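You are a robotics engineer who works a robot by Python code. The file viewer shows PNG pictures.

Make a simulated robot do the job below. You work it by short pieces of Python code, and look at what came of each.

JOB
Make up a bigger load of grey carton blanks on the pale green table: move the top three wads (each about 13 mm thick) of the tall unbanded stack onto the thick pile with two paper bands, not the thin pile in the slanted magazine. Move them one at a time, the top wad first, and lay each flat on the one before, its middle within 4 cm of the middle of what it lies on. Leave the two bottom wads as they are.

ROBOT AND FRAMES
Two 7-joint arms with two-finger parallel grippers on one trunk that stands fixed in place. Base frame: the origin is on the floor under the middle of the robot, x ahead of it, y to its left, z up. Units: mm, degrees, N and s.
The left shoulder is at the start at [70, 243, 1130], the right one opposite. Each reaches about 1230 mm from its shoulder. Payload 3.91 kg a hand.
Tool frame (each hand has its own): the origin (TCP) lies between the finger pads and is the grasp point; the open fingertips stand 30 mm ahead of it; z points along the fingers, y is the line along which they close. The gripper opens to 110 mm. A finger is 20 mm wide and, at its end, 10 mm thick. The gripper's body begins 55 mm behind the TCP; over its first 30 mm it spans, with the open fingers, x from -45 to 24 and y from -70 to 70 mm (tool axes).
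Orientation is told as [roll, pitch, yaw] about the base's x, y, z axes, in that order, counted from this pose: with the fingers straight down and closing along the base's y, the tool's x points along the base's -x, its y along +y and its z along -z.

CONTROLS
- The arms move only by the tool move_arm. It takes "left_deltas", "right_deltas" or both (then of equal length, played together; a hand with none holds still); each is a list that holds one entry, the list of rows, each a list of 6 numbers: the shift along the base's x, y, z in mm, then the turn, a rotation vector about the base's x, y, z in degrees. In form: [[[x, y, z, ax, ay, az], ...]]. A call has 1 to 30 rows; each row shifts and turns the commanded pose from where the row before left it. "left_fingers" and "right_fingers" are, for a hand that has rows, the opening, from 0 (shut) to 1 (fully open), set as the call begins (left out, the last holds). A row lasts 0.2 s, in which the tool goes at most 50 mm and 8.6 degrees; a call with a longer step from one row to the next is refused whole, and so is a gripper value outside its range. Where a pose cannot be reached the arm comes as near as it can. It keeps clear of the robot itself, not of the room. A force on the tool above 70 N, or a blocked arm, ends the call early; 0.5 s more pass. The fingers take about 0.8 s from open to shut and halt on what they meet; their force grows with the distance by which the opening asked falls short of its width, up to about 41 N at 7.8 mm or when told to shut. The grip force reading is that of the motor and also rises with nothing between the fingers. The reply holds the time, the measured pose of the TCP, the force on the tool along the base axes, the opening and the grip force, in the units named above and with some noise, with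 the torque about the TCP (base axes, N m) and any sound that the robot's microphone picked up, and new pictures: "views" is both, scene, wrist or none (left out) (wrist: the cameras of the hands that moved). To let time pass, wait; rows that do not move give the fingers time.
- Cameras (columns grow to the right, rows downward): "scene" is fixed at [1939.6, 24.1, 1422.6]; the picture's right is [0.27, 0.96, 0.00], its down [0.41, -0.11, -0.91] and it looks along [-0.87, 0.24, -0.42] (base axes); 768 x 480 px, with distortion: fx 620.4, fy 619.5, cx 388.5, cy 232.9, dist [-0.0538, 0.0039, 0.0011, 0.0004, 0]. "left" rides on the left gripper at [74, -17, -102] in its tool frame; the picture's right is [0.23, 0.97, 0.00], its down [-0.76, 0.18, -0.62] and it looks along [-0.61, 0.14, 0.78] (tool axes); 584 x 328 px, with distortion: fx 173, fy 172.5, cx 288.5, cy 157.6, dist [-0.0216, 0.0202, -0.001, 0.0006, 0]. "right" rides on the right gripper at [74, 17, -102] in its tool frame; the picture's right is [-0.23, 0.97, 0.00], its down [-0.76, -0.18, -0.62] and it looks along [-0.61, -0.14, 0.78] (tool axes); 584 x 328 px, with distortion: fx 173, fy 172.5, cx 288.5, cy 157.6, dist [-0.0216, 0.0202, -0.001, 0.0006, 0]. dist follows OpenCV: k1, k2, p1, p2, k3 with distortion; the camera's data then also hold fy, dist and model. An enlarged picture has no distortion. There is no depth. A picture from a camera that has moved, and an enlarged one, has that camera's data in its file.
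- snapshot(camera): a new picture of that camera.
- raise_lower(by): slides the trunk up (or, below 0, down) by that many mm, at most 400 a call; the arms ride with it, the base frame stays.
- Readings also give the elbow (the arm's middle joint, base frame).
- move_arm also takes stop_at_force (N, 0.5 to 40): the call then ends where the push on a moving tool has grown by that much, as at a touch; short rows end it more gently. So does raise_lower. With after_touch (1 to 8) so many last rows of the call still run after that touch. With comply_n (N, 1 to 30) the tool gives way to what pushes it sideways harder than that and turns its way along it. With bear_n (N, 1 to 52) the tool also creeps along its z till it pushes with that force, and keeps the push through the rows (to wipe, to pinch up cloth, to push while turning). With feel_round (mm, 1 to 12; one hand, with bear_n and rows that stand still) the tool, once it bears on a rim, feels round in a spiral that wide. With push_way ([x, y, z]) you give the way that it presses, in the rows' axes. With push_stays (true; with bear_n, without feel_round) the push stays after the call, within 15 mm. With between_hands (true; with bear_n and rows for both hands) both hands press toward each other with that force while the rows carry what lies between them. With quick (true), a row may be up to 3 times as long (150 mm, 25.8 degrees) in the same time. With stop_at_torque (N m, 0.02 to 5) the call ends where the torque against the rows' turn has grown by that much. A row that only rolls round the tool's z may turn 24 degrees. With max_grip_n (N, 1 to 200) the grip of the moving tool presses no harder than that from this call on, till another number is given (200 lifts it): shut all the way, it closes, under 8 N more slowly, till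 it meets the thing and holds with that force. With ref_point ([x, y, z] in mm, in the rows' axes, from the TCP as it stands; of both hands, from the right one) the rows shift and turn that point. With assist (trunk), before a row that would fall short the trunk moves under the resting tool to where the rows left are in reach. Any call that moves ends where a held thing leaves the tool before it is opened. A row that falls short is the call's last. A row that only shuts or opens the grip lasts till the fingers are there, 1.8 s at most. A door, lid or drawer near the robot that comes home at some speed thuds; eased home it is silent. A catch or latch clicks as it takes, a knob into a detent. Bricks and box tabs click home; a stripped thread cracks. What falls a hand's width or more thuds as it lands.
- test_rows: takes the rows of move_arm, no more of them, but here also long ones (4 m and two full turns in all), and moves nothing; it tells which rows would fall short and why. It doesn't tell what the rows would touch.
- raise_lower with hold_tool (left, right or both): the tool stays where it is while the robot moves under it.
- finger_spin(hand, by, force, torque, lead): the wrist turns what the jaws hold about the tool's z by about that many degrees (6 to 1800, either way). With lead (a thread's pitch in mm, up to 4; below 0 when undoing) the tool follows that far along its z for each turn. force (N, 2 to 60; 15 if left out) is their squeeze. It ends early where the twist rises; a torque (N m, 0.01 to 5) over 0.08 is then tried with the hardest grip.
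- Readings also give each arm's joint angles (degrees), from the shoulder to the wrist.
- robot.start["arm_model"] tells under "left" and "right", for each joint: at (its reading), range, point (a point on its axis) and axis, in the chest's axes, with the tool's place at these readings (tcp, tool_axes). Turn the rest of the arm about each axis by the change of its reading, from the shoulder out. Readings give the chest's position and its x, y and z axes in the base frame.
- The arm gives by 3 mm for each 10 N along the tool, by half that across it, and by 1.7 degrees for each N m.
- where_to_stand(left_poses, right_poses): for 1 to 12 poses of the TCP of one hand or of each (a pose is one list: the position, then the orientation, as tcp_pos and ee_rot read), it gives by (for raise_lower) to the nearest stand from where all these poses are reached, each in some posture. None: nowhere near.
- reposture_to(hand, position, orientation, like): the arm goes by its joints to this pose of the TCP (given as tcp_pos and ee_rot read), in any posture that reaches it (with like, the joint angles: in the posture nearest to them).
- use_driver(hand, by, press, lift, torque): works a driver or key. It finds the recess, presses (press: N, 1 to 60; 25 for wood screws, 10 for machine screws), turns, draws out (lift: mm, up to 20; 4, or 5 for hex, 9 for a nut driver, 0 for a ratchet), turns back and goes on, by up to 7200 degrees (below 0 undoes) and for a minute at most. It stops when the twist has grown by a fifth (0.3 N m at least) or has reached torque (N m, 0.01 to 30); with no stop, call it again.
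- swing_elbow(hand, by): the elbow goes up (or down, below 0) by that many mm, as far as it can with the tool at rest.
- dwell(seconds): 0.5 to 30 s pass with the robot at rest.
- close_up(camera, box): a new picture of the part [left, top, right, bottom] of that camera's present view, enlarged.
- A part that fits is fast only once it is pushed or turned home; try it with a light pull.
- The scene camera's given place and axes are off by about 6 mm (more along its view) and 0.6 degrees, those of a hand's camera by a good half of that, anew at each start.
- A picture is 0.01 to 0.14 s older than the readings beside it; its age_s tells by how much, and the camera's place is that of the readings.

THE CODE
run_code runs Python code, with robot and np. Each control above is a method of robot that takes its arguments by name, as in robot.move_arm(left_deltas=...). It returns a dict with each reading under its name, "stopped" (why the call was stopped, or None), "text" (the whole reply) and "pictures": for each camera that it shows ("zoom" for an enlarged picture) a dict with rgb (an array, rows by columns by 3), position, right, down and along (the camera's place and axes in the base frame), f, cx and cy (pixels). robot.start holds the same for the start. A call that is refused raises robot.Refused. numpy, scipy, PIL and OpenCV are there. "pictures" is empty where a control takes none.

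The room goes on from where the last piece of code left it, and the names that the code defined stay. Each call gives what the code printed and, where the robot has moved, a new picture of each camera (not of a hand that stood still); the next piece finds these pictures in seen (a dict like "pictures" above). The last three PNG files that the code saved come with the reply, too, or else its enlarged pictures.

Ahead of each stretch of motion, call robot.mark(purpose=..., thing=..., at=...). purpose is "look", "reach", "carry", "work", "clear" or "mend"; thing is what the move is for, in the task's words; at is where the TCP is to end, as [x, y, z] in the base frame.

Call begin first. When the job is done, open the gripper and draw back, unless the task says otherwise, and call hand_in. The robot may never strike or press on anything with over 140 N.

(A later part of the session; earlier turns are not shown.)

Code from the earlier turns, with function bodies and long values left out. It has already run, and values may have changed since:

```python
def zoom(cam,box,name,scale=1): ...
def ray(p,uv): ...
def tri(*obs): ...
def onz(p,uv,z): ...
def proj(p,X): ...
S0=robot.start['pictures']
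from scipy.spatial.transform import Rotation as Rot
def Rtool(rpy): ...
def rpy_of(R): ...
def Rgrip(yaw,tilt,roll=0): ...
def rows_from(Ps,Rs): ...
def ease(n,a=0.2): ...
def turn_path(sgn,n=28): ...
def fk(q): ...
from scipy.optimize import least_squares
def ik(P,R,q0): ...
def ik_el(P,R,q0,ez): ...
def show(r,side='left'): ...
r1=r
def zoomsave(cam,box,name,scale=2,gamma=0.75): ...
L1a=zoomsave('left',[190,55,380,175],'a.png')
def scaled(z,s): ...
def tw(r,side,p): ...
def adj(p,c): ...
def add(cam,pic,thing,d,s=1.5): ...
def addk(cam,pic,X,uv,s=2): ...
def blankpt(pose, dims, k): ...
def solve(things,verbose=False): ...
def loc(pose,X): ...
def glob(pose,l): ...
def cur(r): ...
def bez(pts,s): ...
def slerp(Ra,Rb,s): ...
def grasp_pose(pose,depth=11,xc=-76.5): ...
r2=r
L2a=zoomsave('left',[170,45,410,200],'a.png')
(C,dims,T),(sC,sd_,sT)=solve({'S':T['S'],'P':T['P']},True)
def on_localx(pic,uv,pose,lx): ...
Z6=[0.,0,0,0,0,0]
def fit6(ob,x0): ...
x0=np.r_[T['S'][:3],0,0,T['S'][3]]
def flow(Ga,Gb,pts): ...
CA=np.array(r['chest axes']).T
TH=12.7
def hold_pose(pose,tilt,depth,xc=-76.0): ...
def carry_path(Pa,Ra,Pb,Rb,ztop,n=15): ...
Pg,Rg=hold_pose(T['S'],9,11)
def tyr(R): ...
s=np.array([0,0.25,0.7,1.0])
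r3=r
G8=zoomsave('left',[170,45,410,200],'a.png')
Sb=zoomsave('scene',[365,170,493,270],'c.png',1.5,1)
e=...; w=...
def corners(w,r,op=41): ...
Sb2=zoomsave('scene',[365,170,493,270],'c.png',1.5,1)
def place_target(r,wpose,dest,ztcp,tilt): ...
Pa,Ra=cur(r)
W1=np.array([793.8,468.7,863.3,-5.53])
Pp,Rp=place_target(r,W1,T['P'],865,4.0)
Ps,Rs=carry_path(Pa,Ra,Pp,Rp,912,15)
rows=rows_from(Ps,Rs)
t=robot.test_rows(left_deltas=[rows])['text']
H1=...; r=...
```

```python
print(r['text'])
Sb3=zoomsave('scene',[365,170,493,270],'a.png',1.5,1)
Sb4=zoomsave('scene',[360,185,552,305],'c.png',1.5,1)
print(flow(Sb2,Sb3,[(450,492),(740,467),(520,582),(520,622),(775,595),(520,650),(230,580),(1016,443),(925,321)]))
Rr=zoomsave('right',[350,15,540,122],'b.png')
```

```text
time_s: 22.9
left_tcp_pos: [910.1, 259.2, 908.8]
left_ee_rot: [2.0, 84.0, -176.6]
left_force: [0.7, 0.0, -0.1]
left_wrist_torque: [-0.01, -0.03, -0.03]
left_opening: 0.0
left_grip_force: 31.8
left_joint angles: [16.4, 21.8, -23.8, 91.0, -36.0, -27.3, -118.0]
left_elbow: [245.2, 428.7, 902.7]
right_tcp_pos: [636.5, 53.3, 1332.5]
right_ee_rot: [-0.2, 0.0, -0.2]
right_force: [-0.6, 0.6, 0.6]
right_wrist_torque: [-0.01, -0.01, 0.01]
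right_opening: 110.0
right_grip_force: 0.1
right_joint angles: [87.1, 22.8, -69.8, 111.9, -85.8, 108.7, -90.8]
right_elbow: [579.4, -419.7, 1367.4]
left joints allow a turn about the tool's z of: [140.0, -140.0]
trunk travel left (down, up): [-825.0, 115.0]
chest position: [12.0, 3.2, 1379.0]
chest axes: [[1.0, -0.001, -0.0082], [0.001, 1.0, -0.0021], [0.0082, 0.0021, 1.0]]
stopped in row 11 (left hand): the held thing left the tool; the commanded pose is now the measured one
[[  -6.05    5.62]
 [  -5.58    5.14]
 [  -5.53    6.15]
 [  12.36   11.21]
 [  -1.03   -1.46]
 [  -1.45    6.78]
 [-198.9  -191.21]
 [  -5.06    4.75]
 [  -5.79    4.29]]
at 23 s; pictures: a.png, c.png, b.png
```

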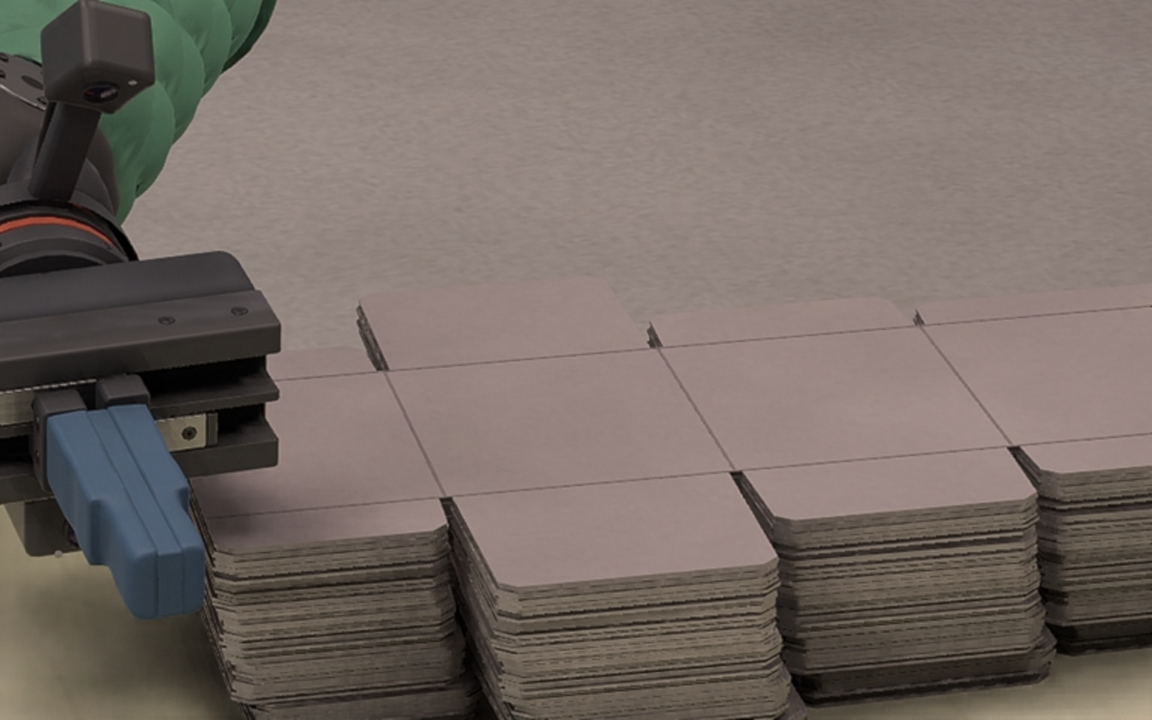

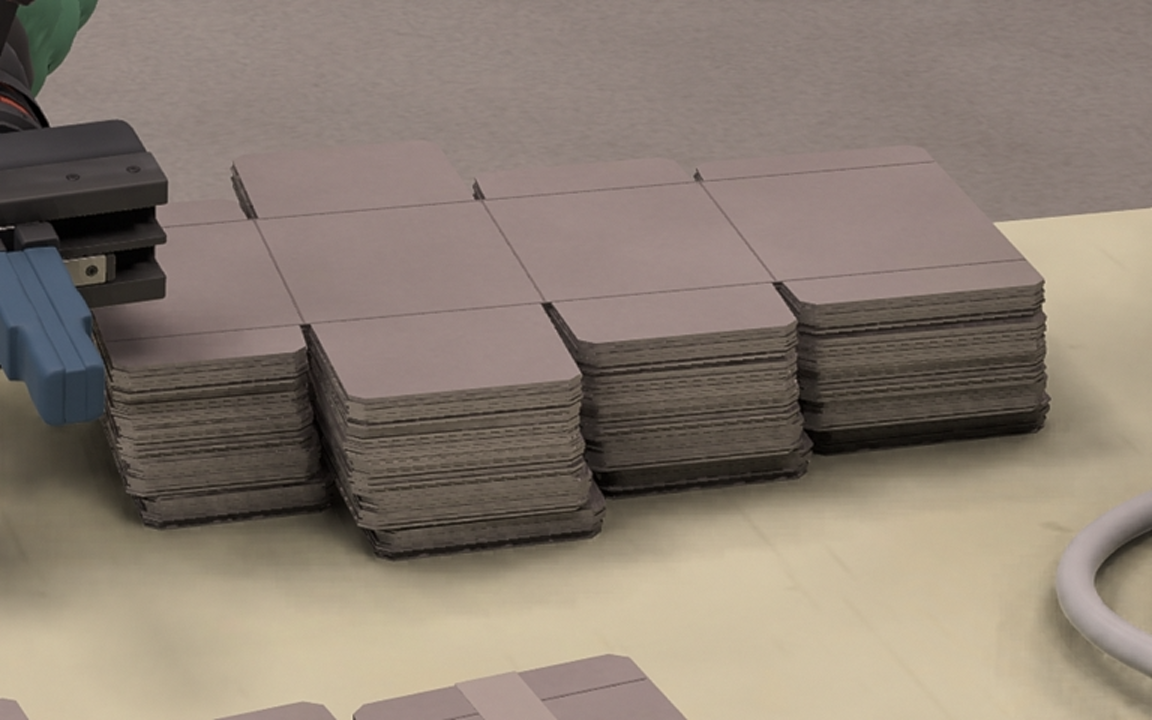

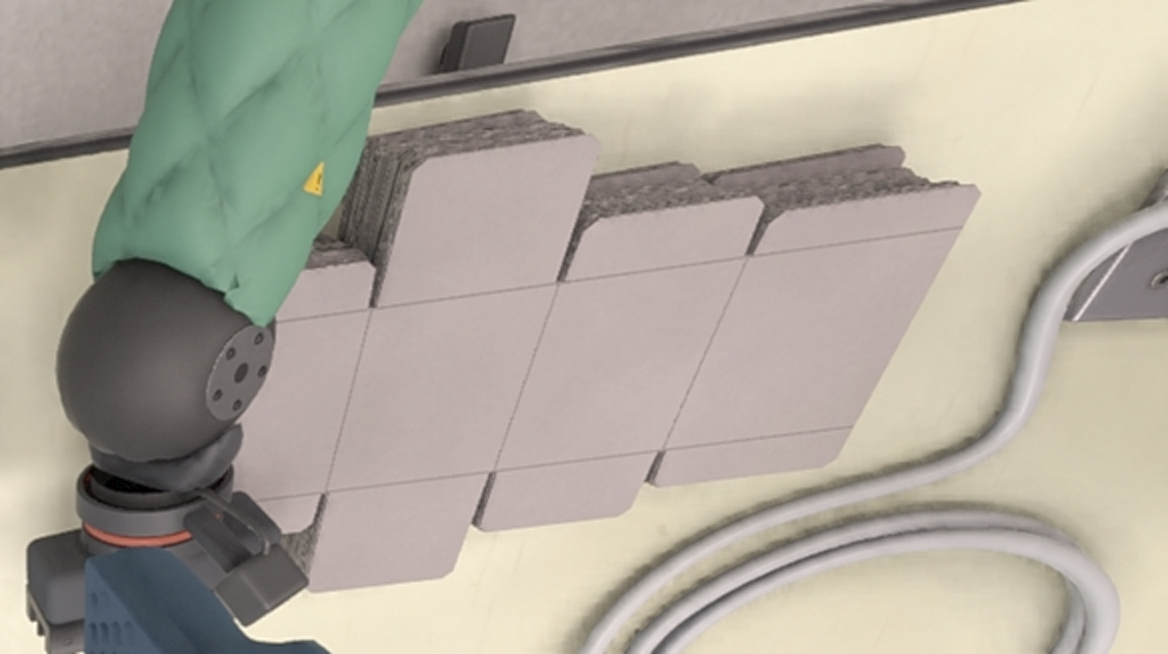

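```python
def fit4(ob,x0,z=None):
    def res(x):
        out=[]
        for cam,pic,d in ob:
            pc=adj(pic,C[cam])
            for k,uv in d.items(): out+=list(proj(pc,blankpt(x,dims,k))-uv)
        if z is not None: out.append((x[2]-z)*10)
        return np.array(out)
    so=least_squares(res,x0);return so.x,np.sqrt(np.mean(so.fun**2))
obA=('scene',Sb4,{'A1':(256,219),'A2':(481,199),'A3':(701,180),'A4':(934,161),'B0':(109,343),'B1':(303,325),'B2':(545,302),'B3':(778,282),'B4':(1026,259)})
obB=('right',Rr,{'A1':(372,308),'A2':(558,283),'A3':(747,257),'A4':(962,228),'B1':(324,494),'B2':(494,471),'B3':(662,451),'B4':(852,426)})
print(fit4([obA],T['S'],863.8),fit4([obB],T['S'],863.8),fit4([obA,obB],T['S']))
print('pile',fit4([('left',H1,{'A4':(153,236),'B4':(231,138),'A3':(414,285),'B3':(439,184),'A2':(625,323),'B2':(611,220),'A1':(820,360),'B1':(773,254),'A0':(961,387),'B0':(892,278)})],T['P']))
W1=fit4([obA],T['S'],863.8)[0]
def Ax(a,d): return Rot.from_euler(a,d,degrees=True).as_matrix()
TH_=38;PHI=8.5;PSI=2.0;HL=dims[1:].sum()/2
APEX={'left':np.array([-10,-55.1,30]),'right':np.array([10,-55.1,30])}
def end_pose(side,pose,depth=9.5,gap=0,xa=5.0):
    Rb=Rgrip(pose[3],TH_)
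    if side=='left': R=Rb@Ax('x',-PSI)@Ax('z',-PHI);y=HL+gap
    else: R=Rb@Ax('z',180)@Ax('x',-PSI)@Ax('z',PHI);y=-HL-gap
    return glob(pose,(xa,y,-depth))-R@APEX[side],R
for side in ('left','right'):
    P,R=end_pose(side,W1);sx=APEX[side][0]
    print(side,P,rpy_of(R))
    for nm,p in [('apex',APEX[side]),('edge 15 back',(sx,-55.1,15)),('other tip corner',(-sx,-55.1,30)),('inner apex',(sx,55.1,30)),('inner apex back',(sx,65,30)),('bump',(-45,-18,-55)),('body',(24*np.sign(sx),-70,-55)),('cam',(74,17 if side=='right' else -17,-102))]:
        print('   ',nm,loc(W1,P+R@np.array(p)))
dest=T['P']+[0,0,TH,0]
L=[list(map(float,np.r_[P,rpy_of(R)])) for P,R in (end_pose('left',W1),end_pose('left',dest))]
Rr_=[list(map(float,np.r_[P,rpy_of(R)])) for P,R in (end_pose('right',W1),end_pose('right',dest))]
print(robot.where_to_stand(left_poses=L,right_poses=Rr_)['text'])
```

```text
(array([795.73, 466.44, 863.8 ,  -5.25]), np.float64(1.0526967525284574)) (array([797.09, 469.73, 863.86,  -4.97]), np.float64(1.5653887344685595)) (array([795.82, 467.25, 864.57,  -5.06]), np.float64(2.7739303996794673))
pile (array([1111.19,  243.26,  843.59,    4.94]), np.float64(0.9812820867472747))
left [797.13 579.92 888.11] [  12.62   50.91 -171.7 ]
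    apex [  5.   165.07  -9.5 ]
    edge 15 back [ -6.81 165.59  -0.27]
    other tip corner [ 17.26 168.03   6.02]
    inner apex [12.03 56.15  5.68]
    inner apex back [12.66 46.36  7.04]
    bump [-81.03 126.2   20.74]
    body [-71.47 180.7   29.88]
    cam [-45.03 144.43 142.16]
right [776.45 354.61 888.11] [ 12.62 -50.91 -18.8 ]
    apex [   5.   -165.07   -9.5 ]
    edge 15 back [  -6.81 -165.59   -0.27]
    other tip corner [  17.26 -168.03    6.02]
    inner apex [ 12.03 -56.15   5.68]
    inner apex back [ 12.66 -46.36   7.04]
    bump [ -25.86 -139.49   90.6 ]
    body [ -71.47 -180.7    29.88]
    cam [-133.58  -88.96   31.97]
by: -300.0
at 23 s; pictures: scene
```

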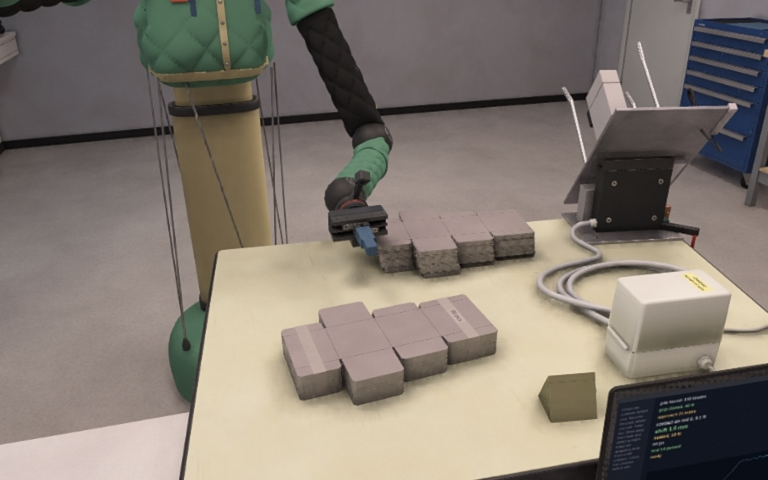

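```python
AMS=robot.start['arm_model']
def fk2(side,q,cp):
    A=AMS[side];T_=np.eye(4);pts=[]
    for i in range(7):
        a=np.array(A['axis'][i]);p=np.array(A['point'][i])
        pts.append(cp+CA@(T_[:3,:3]@p+T_[:3,3]))
        Ri=Rot.from_rotvec(a/np.linalg.norm(a)*np.radians(q[i]-A['at'][i])).as_matrix()
        Ti=np.eye(4);Ti[:3,:3]=Ri;Ti[:3,3]=p-Ri@p;T_=T_@Ti
    return cp+CA@(T_[:3,:3]@np.array(A['tcp'])+T_[:3,3]),CA@T_[:3,:3]@np.array(A['tool_axes']).T,pts
def ik2(side,P,R,q0,cp):
    def f(q):
        a,b,_=fk2(side,q,cp);return np.r_[a-P,5*Rot.from_matrix(b@R.T).as_rotvec(degrees=True),0.02*(q-q0)]
    return least_squares(f,q0).x
def curs(r,side): return np.array(r[side+'_tcp_pos']),Rtool(r[side+'_ee_rot'])
for dz in (-180,-250,-300):
    print('dz',dz)
    cp0=np.array(r['chest position']);cp=cp0+[0,0,dz]
    for side in ('left','right'):
        q=np.array(r[side+'_joint angles']);Pa,Ra=curs(r,side)
        if side=='left':
            for t in np.linspace(0,1,6): q=ik2(side,Pa,Ra,q,cp0+[0,0,dz*t])
        else: Pa=Pa+[0,0,dz]
        print(' ',side,'after sink',q.round(0),fk2(side,q,cp)[2][3].round(0))
        for nm,pose in (('stack',W1),('pile',dest)):
            Pb,Rb=end_pose(side,pose)
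            s=np.linspace(0,1,7)
            for t,R in zip(s,slerp(Ra,Rb,s)): q=ik2(side,Pa+(Pb-Pa)*t,R,q,cp)
            a,_,pts=fk2(side,q,cp);print('     ',nm,q.round(0),pts[3].round(0),pts[5].round(0),round(np.linalg.norm(a-Pb),1))
            Pa,Ra=Pb,Rb
```

```text
dz -180
  left after sink [  26.   30.  -29.  104.  -16.  -43. -127.] [309. 501. 786.]
      stack [  23.   72.  -31.  103.   54.  -37. -146.] [ 173.  751. 1045.] [ 649.  600. 1005.] 0.0
      pile [  53.   31.  -42.   69.   28.  -53. -141.] [470. 498. 933.] [943. 350. 999.] 0.0
  right after sink [ 87.  23. -70. 112. -86. 109. -91.] [ 586. -421. 1186.]
      stack [  79.   -8. -100.   80. -151.   86.  -70.] [ 593. -129. 1096.] [ 627.  362. 1005.] 0.0
      pile [  81.    2.  -98.   49. -139.   44. -104.] [ 607. -225. 1107.] [962. 111. 998.] 0.0
dz -250
  left after sink [  30.   32.  -29.  107.  -10.  -49. -131.] [336. 515. 743.]
      stack [  23.   73.  -24.  106.   58.  -44. -149.] [173. 753. 982.] [ 649.  600. 1005.] 0.0
      pile [  55.   31.  -39.   72.   29.  -58. -143.] [480. 501. 883.] [943. 350. 999.] 0.0
  right after sink [ 87.  23. -70. 112. -86. 109. -91.] [ 586. -421. 1116.]
      stack [  84.   -8.  -97.   83. -147.   89.  -72.] [ 601. -134. 1069.] [ 627.  362. 1005.] 0.0
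      pile [  84.    4.  -96.   53. -136.   48. -107.] [ 612. -240. 1070.] [962. 111. 998.] 0.0
dz -300
  left after sink [  34.   33.  -29.  109.   -6.  -53. -133.] [357. 522. 713.]
      stack [  24.   72.  -19.  107.   61.  -49. -151.] [178. 752. 930.] [ 649.  600. 1005.] 0.0
      pile [  57.   31.  -37.   73.   30.  -62. -145.] [490. 500. 849.] [943. 350. 999.] 0.0
  right after sink [ 87.  23. -70. 112. -86. 109. -91.] [ 586. -421. 1066.]
      stack [  87.   -7.  -95.   84. -144.   90.  -73.] [ 604. -136. 1050.] [ 627.  362. 1005.] 0.0
      pile [  86.    4.  -93.   54. -135.   51. -109.] [ 614. -246. 1043.] [962. 111. 998.] 0.0
at 23 s; pictures: none, as the robot has not moved
```

```python
def show2(r):
    print('t',r['time_s'],'stop',r['stopped'],'chest',r.get('chest position'))
    for side in ('left','right'):
        print(' ',side,*[f"{k}={r.get(side+'_'+k)}" for k in ('tcp_pos','ee_rot','force','mean force','wrist_torque','opening','joint angles','elbow')])
    for l in r['text'].split('\n'):
        if 'sound' in l.lower() or 'short' in l.lower(): print('  ',l)
n=18;s=ease(n,0.3)
Pa,Ra=curs(r,'left');Pb,Rb=end_pose('left',W1,-35,10)
rl=rows_from(bez([Pa,Pa+[-15,5,80],Pb+[0,-60,50],Pb],s),slerp(Ra,Rb,s))
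Qa,Sa_=curs(r,'right');Qb,Sb_=end_pose('right',W1,-35,10);Qb=Qb+[0,0,220]
rr=rows_from([Qa+(Qb-Qa)*t for t in s],slerp(Sa_,Sb_,s))
t=robot.test_rows(left_deltas=[rl],right_deltas=[rr])['text'];print(t)
if 'every row is in reach' in t:
    robot.mark(purpose='mend',thing='top wad of the tall unbanded stack',at=list(map(float,Pb)))
    r=robot.move_arm(left_deltas=[rl],right_deltas=[rr],left_fingers=1.0,right_fingers=1.0);show2(r)
    if r['stopped'] is None:
        r=robot.raise_lower(by=-220,hold_tool='left');show2(r)
```

```text
every row is in reach
t 27.8 stop None chest [13.4, 8.9, 1377.4]
  left tcp_pos=[798.6, 590.6, 929.3] ee_rot=[12.2, 50.9, -172.0] force=[-0.1, 0.2, -1.3] mean force=None wrist_torque=[-0.01, 0.03, 0.01] opening=109.9 joint angles=[25.0, 70.1, -44.8, 96.7, 43.2, -25.4, -138.4] elbow=[180.6, 740.8, 1204.0]
  right tcp_pos=[775.6, 341.4, 1155.3] ee_rot=[12.2, -51.0, -18.1] force=[-0.4, -0.1, 1.0] mean force=None wrist_torque=[0.03, -0.01, 0.01] opening=110.0 joint angles=[90.0, -5.8, -100.7, 87.3, -141.7, 87.8, -68.1] elbow=[602.1, -151.7, 1371.1]
t 31.7 stop None chest [9.7, 8.2, 1156.7]
  left tcp_pos=[797.5, 588.7, 931.1] ee_rot=[12.2, 50.9, -172.0] force=[-0.1, 0.0, 0.7] mean force=None wrist_torque=[-0.03, -0.02, -0.04] opening=109.9 joint angles=[36.8, 79.0, -41.1, 106.6, 59.9, -39.5, -144.5] elbow=[169.9, 769.7, 1073.9]
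  right tcp_pos=[775.1, 341.9, 935.3] ee_rot=[12.1, -51.0, -18.1] force=[1.1, 0.3, 0.4] mean force=None wrist_torque=[0.0, 0.0, 0.0] opening=110.0 joint angles=[89.7, -5.9, -100.3, 86.9, -141.9, 87.8, -68.5] elbow=[603.9, -150.6, 1148.8]
at 32 s; pictures: scene, right, left
```

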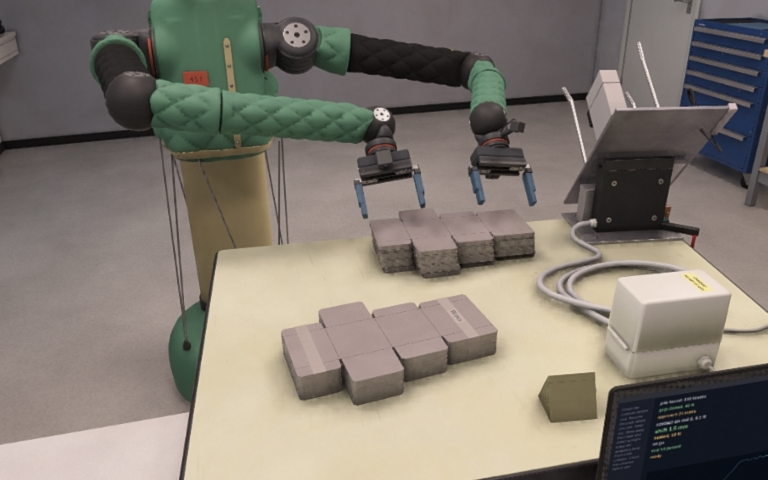

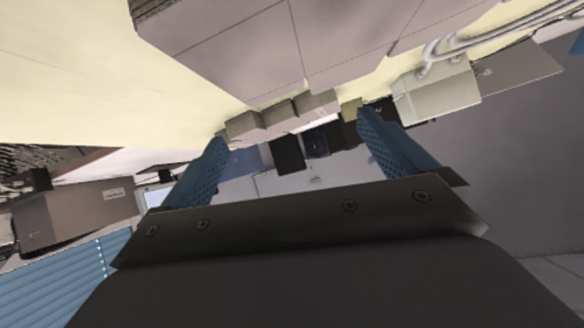

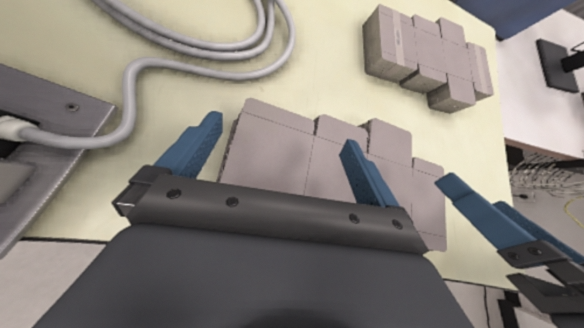

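```python
W1=np.array([796.0,466.8,863.7,-5.25]);PILE=np.array([1111.1,243.2,843.8,4.8])
def wad_path(Wa,Wb,ztop,n,a=0.3):
    s=ease(n,a);Pa,Pb=Wa[:3],Wb[:3]
    pts=[Pa,np.r_[Pa[:2],ztop],np.r_[Pa[:2]+(Pb-Pa)[:2]*0.05,ztop],np.r_[(Pa[:2]+Pb[:2])/2,ztop],np.r_[Pb[:2]+(Pa-Pb)[:2]*0.05,ztop],np.r_[Pb[:2],ztop],Pb]
    out=[]
    for P in bez(pts,s):
        h=np.linalg.norm((P-Pa)[:2])/np.linalg.norm((Pb-Pa)[:2]);out.append(np.r_[P,Wa[3]+(Wb[3]-Wa[3])*h])
    return out
tst={}
for side in ('left','right'):
    poses=[curs(r,side)]+[end_pose(side,w) for w in wad_path(W1,PILE+[0,0,TH,0],900,16)]
    tst[side]=rows_from([p[0] for p in poses],[p[1] for p in poses])
t=robot.test_rows(left_deltas=[tst['left']],right_deltas=[tst['right']])['text'];print(t)
def go2(targets,n,ctrl=None,a=0.35,**kw):
    global r
    s=ease(n,a);rows={}
    for side in ('left','right'):
        Pa,Ra=curs(r,side);Pb,Rb=targets[side]
        pts=[Pa]+(ctrl[side] if ctrl else [])+[Pb]
        rows[side]=rows_from(bez(pts,s),slerp(Ra,Rb,s))
    r=robot.move_arm(left_deltas=[rows['left']],right_deltas=[rows['right']],**kw);show2(r)
def tips(r,pose):
    for side in ('left','right'):
        sx=APEX[side][0]
        print(side,'outer',loc(pose,tw(r,side,APEX[side])),'inner',loc(pose,tw(r,side,(sx,55.1,30))))
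if 'every row is in reach' in t:
    tg={sd:end_pose(sd,W1,9.0,6) for sd in ('left','right')}
    robot.mark(purpose='reach',thing='top wad of the tall unbanded stack',at=list(map(float,tg['left'][0])))
    go2(tg,6);tips(r,W1)
    Sb5=zoomsave('scene',[352,170,552,295],'c.png',1.5,1)
    K1=zoomsave('left',[150,50,400,195],'a.png')
    K2=zoomsave('right',[130,20,430,190],'b.png')
```

```text
every row is in reach
t 34.1 stop None chest [9.7, 8.3, 1156.6]
  left tcp_pos=[800.1, 587.8, 888.4] ee_rot=[12.4, 50.9, -171.9] force=[0.5, -0.5, -0.4] mean force=None wrist_torque=[-0.03, -0.03, 0.0] opening=109.9 joint angles=[34.4, 77.7, -42.2, 105.4, 56.7, -36.5, -143.0] elbow=[172.1, 764.9, 1055.7]
  right tcp_pos=[777.5, 349.6, 886.4] ee_rot=[12.7, -50.8, -19.1] force=[0.5, -0.3, -0.8] mean force=None wrist_torque=[0.02, 0.0, 0.01] opening=110.0 joint angles=[87.1, -7.4, -102.9, 84.3, -143.9, 86.0, -66.4] elbow=[600.2, -136.2, 1123.7]
left outer [  6.99 172.87  -9.  ] inner [13.98 63.91  5.92]
right outer [   6.01 -170.35  -11.2 ] inner [ 13.52 -61.48   4.11]
at 34 s; pictures: scene, right, left, c.png, a.png, b.png
```

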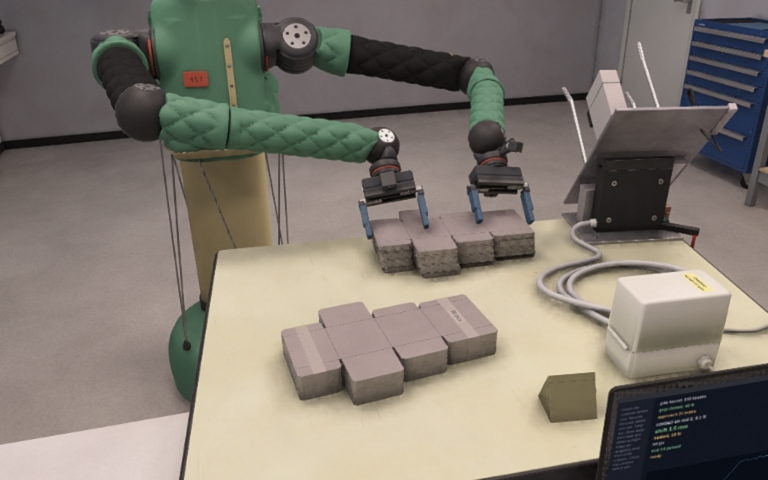

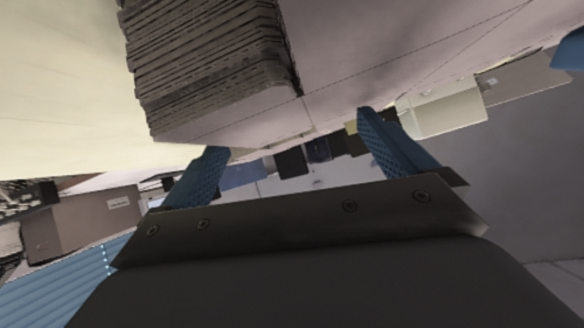

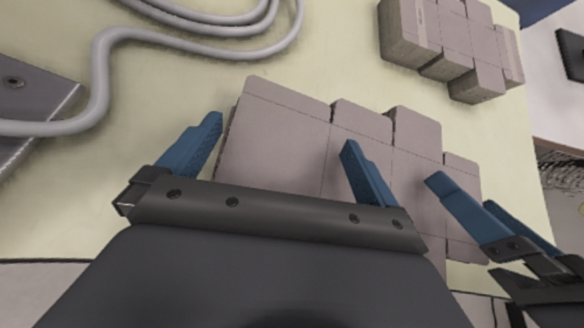

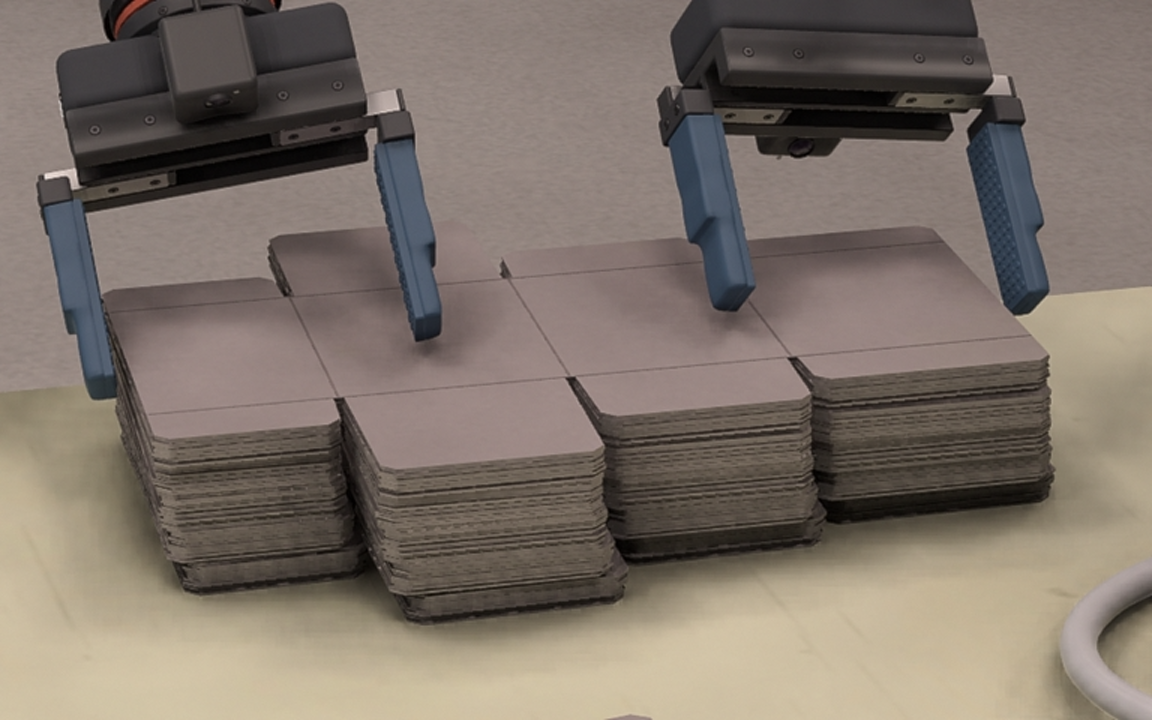

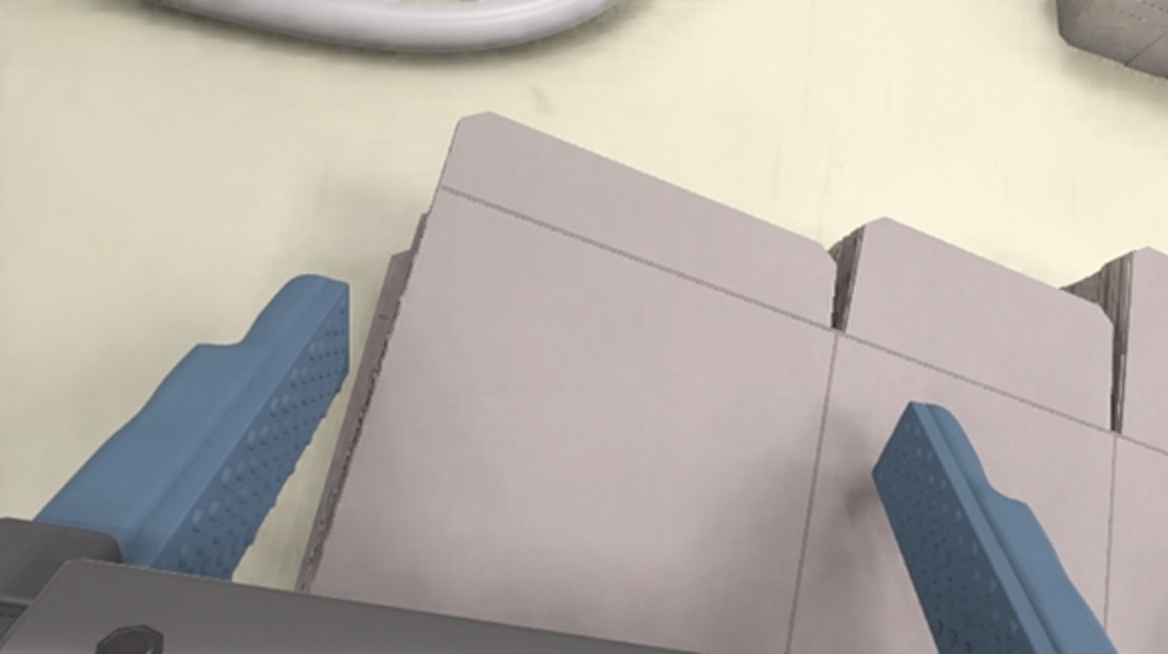

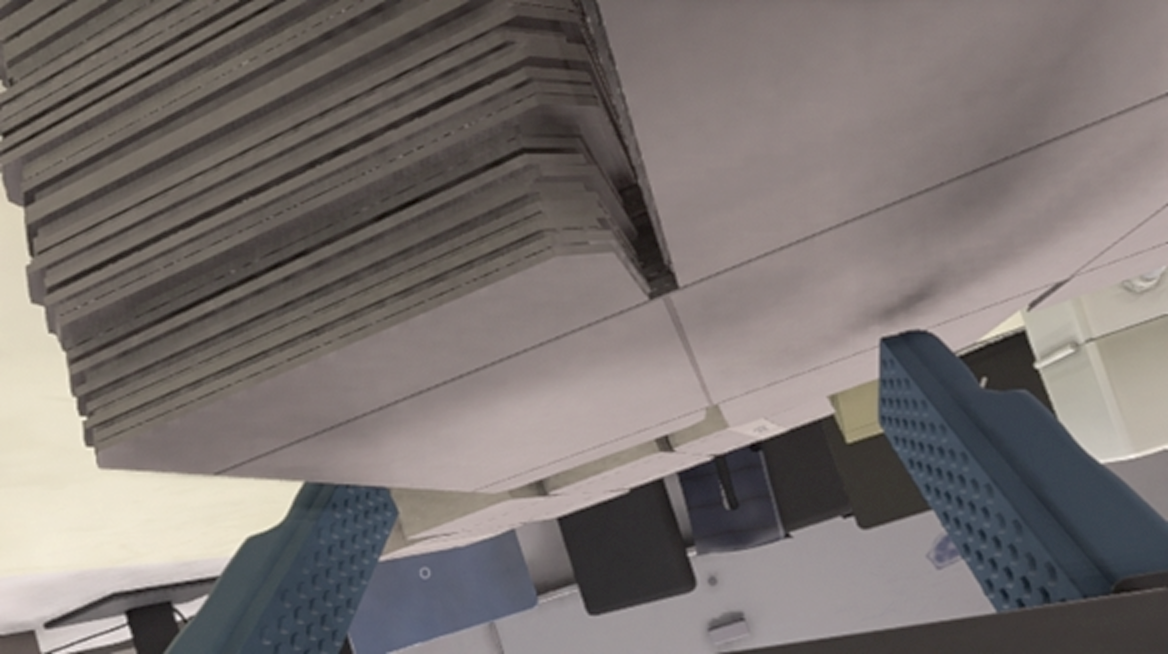

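```python
rq=r
oR=('right',K2,{'A0':(218,474),'A1':(664,293),'B0':(480,492),'B1':(713,404)})
oL=('left',K1,{'B4':(442,186),'B3':(838,331),'B2':(1117,432)})
wR,e=fit4([oR],W1);print(wR,e);tips(r,wR)
wL,e=fit4([oL],W1);print(wL,e);tips(r,wL)
print('finger px right',proj(adj(K2,C['right']),tw(r,'right',(9.4,55.4,29.6))),proj(adj(K2,C['right']),tw(r,'right',(-9.4,55.4,29.6))),'seen (880,339),(880,428)')
print('finger px left',[proj(adj(K1,C['left']),tw(r,'left',p)) for p in [(9.4,-55.4,29.6),(-9.4,-55.4,29.6),(9.4,55.4,29.6),(-9.4,55.4,29.6)]],'seen (349,283),(350,370),(911,402),(873,472)')
```

```text
[793.17 465.83 863.46  -4.72] 1.682787336381012
left outer [ 11.32 174.    -8.76] inner [17.3  64.98  6.17]
right outer [   7.19 -169.2   -10.96] inner [ 15.69 -60.4    4.35]
[795.94 466.55 863.88  -5.12] 0.23303674750424752
left outer [  7.42 173.12  -9.19] inner [14.16 64.14  5.74]
right outer [   5.67 -170.1   -11.39] inner [ 13.42 -61.25   3.93]
finger px right [883.04 344.59] [881.12 424.79] seen (880,339),(880,428)
finger px left [array([344.74, 267.82]), array([345.23, 357.28]), array([910.18, 387.93]), array([872.16, 460.51])] seen (349,283),(350,370),(911,402),(873,472)
at 34 s; pictures: none, as the robot has not moved
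```

```python
def cam_in_tool(pic,rr_,side):
    P,R=curs(rr_,side);B=np.column_stack([pic['right'],pic['down'],pic['along']])
    return R.T@(np.array(pic['position'])-P),R.T@B
for nm,pic,rr_,side in [('start',S0['left'],robot.start,'left'),('L1a',L1a,r1,'left'),('L2a',L2a,r2,'left'),('G8',G8,r3,'left'),('H?',K1,rq,'left'),('start',S0['right'],robot.start,'right'),('K2',K2,rq,'right')]:
    p,B=cam_in_tool(pic,rr_,side);print(nm,side,p,Rot.from_matrix(B).as_euler('xyz',degrees=True))
for i in range(3):
    sn=robot.snapshot(camera='left');print([k for k in sn.keys()][:30],sn['pictures']['left']['position'],K1['position'])
```

```text
start left [  73.5   -15.72 -103.73] [-38.43  -0.19  76.91]
L1a left [  73.83  -16.52 -101.52] [-38.67  -0.06  76.88]
L2a left [  75.14  -17.78 -101.97] [-38.49  -0.08  76.87]
G8 left [  71.98  -16.88 -102.14] [-38.54   0.04  76.84]
H? left [  72.21  -16.67 -102.79] [-38.62   0.05  76.86]
start right [  72.64   17.07 -100.1 ] [-38.57  -0.02 103.04]
K2 right [  73.84   17.01 -100.97] [-38.53  -0.05 103.17]
['stopped', 'text', 'taken', 'pictures'] [ 765.4  621.6 1005.5] [ 765.4  621.6 1005.5]
['stopped', 'text', 'taken', 'pictures'] [ 765.4  621.6 1005.5] [ 765.4  621.6 1005.5]
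['stopped', 'text', 'taken', 'pictures'] [ 765.4  621.6 1005.5] [ 765.4  621.6 1005.5]
at 34 s; pictures: none, as the robot has not moved
```

```python
CIT={'left':(np.array([74.4,-17.1,-101.8]),Rot.from_euler('xyz',[-38.55,-0.05,76.87],degrees=True).as_matrix()),
     'right':(np.array([73.6,17.0,-100.8]),Rot.from_euler('xyz',[-38.55,-0.03,103.12],degrees=True).as_matrix())}
def tool_from_pic(pic,side):
    B=np.column_stack([pic['right'],pic['down'],pic['along']]);R=B@CIT[side][1].T
    return np.array(pic['position'])-R@CIT[side][0],R
def tips_pic(pic,side,pose):
    P,R=tool_from_pic(pic,side);sx=APEX[side][0]
    o=loc(pose,P+R@APEX[side]);print(side,'outer',o,'inner',loc(pose,P+R@np.array([sx,55.1,30])));return o
P,R=tool_from_pic(K1,'left');print([proj(adj(K1,C['left']),P+R@np.array(p)) for p in [(9.4,-55.4,29.6),(-9.4,-55.4,29.6),(9.4,55.4,29.6),(-9.4,55.4,29.6)]])
oL_=tips_pic(K1,'left',wL);oR_=tips_pic(K2,'right',wR)
```

```text
[array([347.25, 282.61]), array([347.55, 370.56]), array([910.09, 401.13]), array([872.23, 472.61])]
left outer [  5.28 172.11 -10.26] inner [11.86 63.14  4.81]
right outer [   6.84 -169.22  -11.13] inner [ 15.42 -60.44   4.22]
at 34 s; pictures: none, as the robot has not moved
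```

```python
def wvec(pose,v): return Rot.from_euler('z',pose[3],degrees=True).apply(np.array(v,float))
def shift2(dl,dr,fr,still=0,**kw):
    global r
    rl=[list(map(float,np.r_[np.array(dl)*f,0,0,0])) for f in fr]+[Z6]*still
    rr=[list(map(float,np.r_[np.array(dr)*f,0,0,0])) for f in fr]+[Z6]*still
    r=robot.move_arm(left_deltas=[rl],right_deltas=[rr],**kw);show2(r)
    for l in r['text'].split('\n'):
        if 'mean' in l: print('  ',l)
robot.mark(purpose='reach',thing='top wad of the tall unbanded stack',at=[799,577,889])
shift2(wvec(W1,(0,-11.5,1.0)),wvec(W1,(-1,9.1,1.8)),[0.35,0.3,0.2,0.15],still=2)
K3=zoomsave('left',[150,50,400,195],'a.png')
K4=zoomsave('right',[130,20,430,190],'b.png')
Sb6=zoomsave('scene',[352,170,552,295],'c.png',1.5,1)
```

```text
t 35.5 stop None chest [10.2, 8.6, 1156.6]
  left tcp_pos=[798.7, 582.4, 888.9] ee_rot=[10.7, 51.1, -172.5] force=[1.5, 16.5, -2.0] mean force=[1.69, 17.5, -2.39] wrist_torque=[0.39, -0.02, 0.2] opening=110.0 joint angles=[34.3, 77.4, -42.0, 106.2, 54.1, -37.9, -141.1] elbow=[171.9, 765.4, 1057.4]
  right tcp_pos=[778.0, 355.1, 887.6] ee_rot=[11.5, -51.0, -18.8] force=[-0.6, -16.6, -1.1] mean force=[-1.15, -17.43, -2.89] wrist_torque=[-0.39, 0.06, -0.22] opening=110.1 joint angles=[87.3, -8.2, -102.9, 83.3, -143.4, 86.6, -66.7] elbow=[599.4, -128.3, 1124.8]
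   left_mean force: [1.69, 17.5, -2.39]
   right_mean force: [-1.15, -17.43, -2.89]
at 36 s; pictures: scene, right, left, a.png, b.png, c.png
```

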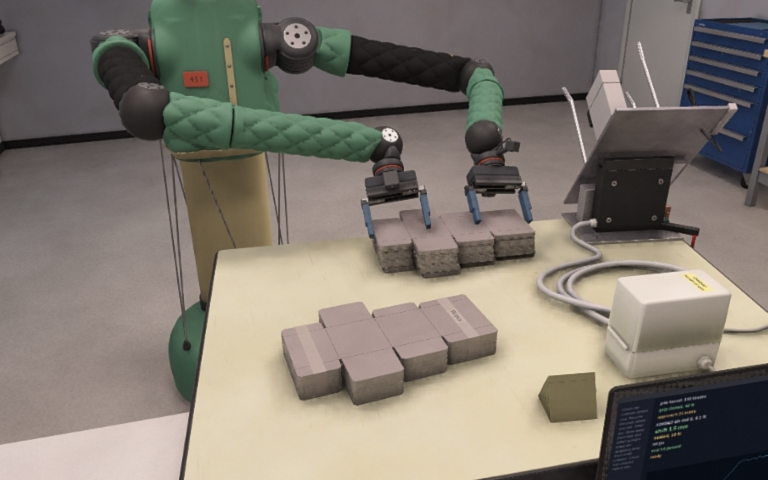

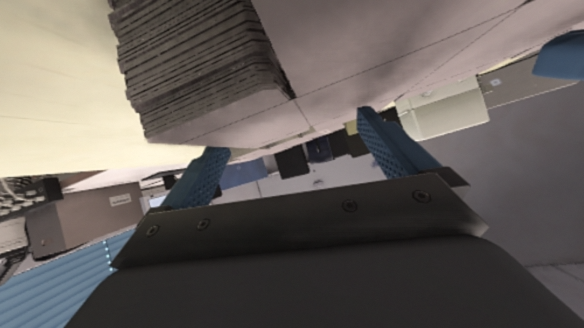

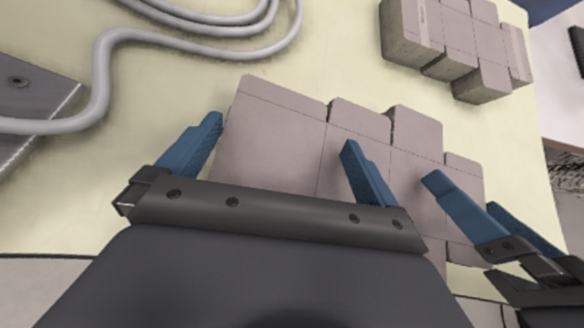

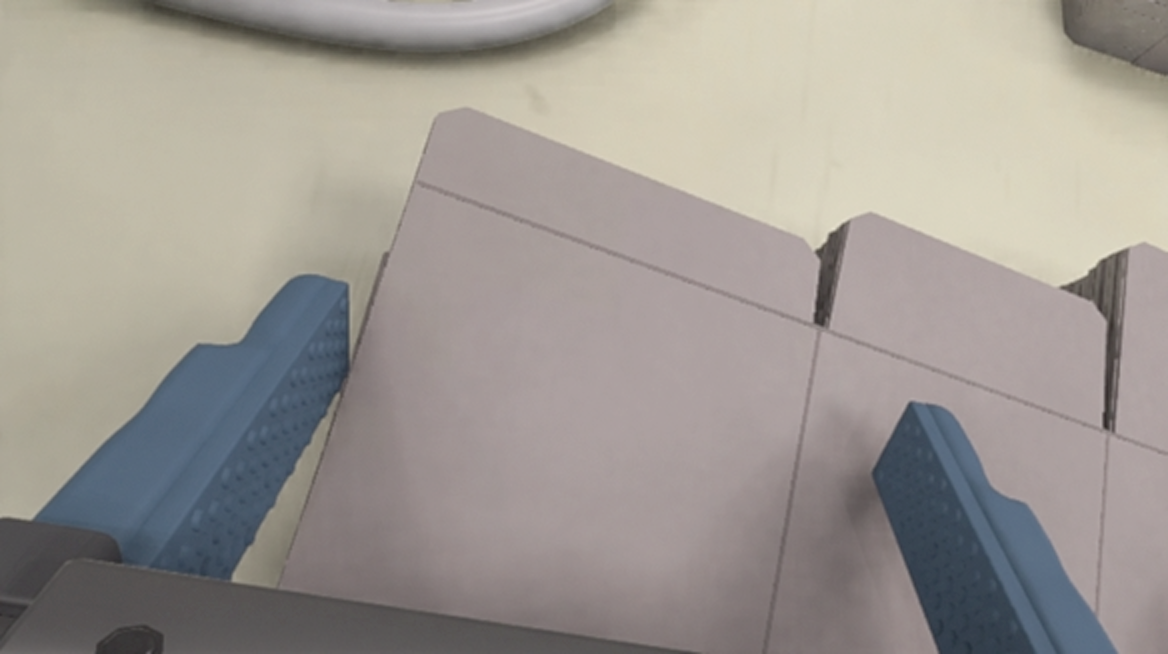

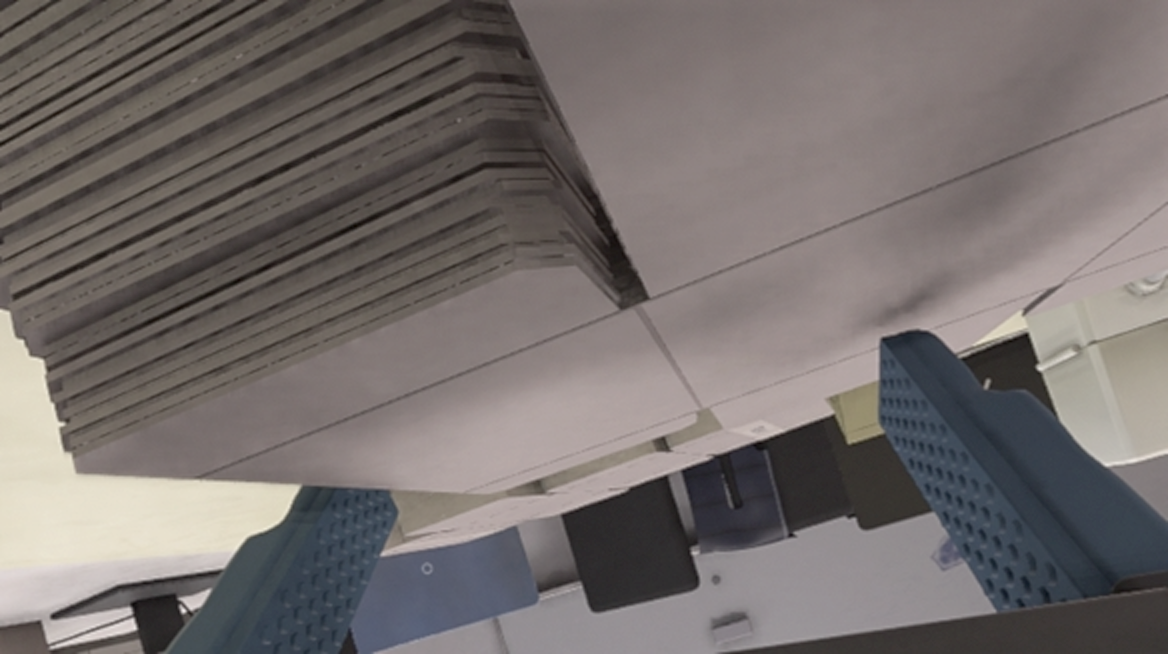

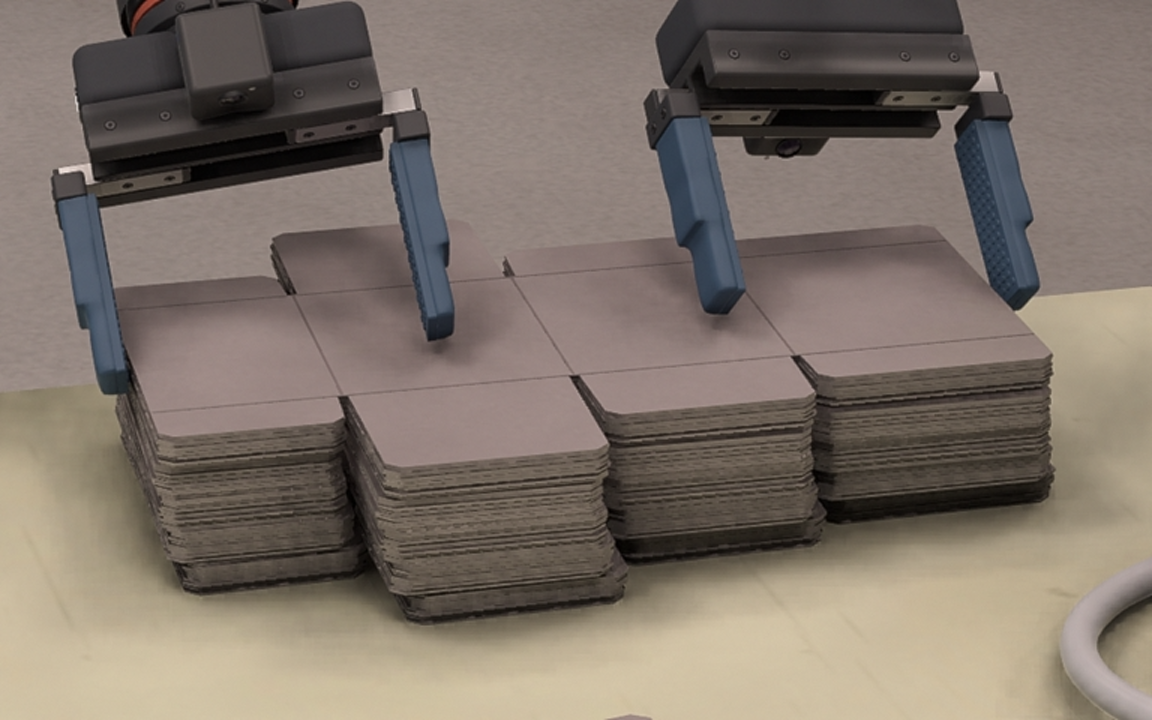

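```python
robot.mark(purpose='carry',thing='top wad of the tall unbanded stack',at=[799,580,901])
fr=[0.15,0.3,0.35,0.2];sq=[0.6,0.4,0,0]
rl=[list(map(float,np.r_[wvec(W1,(0,-2*a,12*f)),wvec(W1,(-0.4*a,0,0))])) for f,a in zip(fr,sq)]+[Z6]*2
rr=[list(map(float,np.r_[wvec(W1,(0,2*a,12*f)),wvec(W1,(0.4*a,0,0))])) for f,a in zip(fr,sq)]+[Z6]*2
r=robot.move_arm(left_deltas=[rl],right_deltas=[rr]);show2(r)
K5=zoomsave('left',[150,50,400,195],'a.png')
K6=zoomsave('right',[130,20,430,190],'b.png')
Sb7=zoomsave('scene',[352,170,552,295],'c.png',1.5,1)
print(flow(K3,K5,[(417,182),(820,328),(1108,431),(466,108)]),flow(K4,K6,[(636,303),(76,471),(515,268)]))
```

```text
t 36.8 stop None chest [10.2, 8.6, 1156.6]
  left tcp_pos=[798.9, 581.8, 899.9] ee_rot=[11.2, 51.0, -171.9] force=[2.6, 24.9, -2.2] mean force=[2.65, 24.47, -2.2] wrist_torque=[0.65, -0.01, 0.26] opening=110.0 joint angles=[35.0, 77.7, -41.6, 106.6, 54.8, -38.8, -141.0] elbow=[173.3, 765.0, 1060.9]
  right tcp_pos=[777.7, 354.4, 898.1] ee_rot=[11.0, -51.0, -18.5] force=[-2.7, -25.2, -2.4] mean force=[-1.96, -24.34, -2.51] wrist_torque=[-0.58, 0.04, -0.19] opening=110.1 joint angles=[88.0, -8.2, -102.5, 83.5, -142.7, 87.2, -67.2] elbow=[598.7, -130.6, 1132.2]
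[[-10.81  34.65]
 [ -1.18   2.38]
 [ -3.75   3.57]
 [ 12.09   6.12]] [[-0.86  5.69]
 [-1.86  0.43]
 [-5.66  8.28]]
at 37 s; pictures: scene, right, left, a.png, b.png, c.png
```

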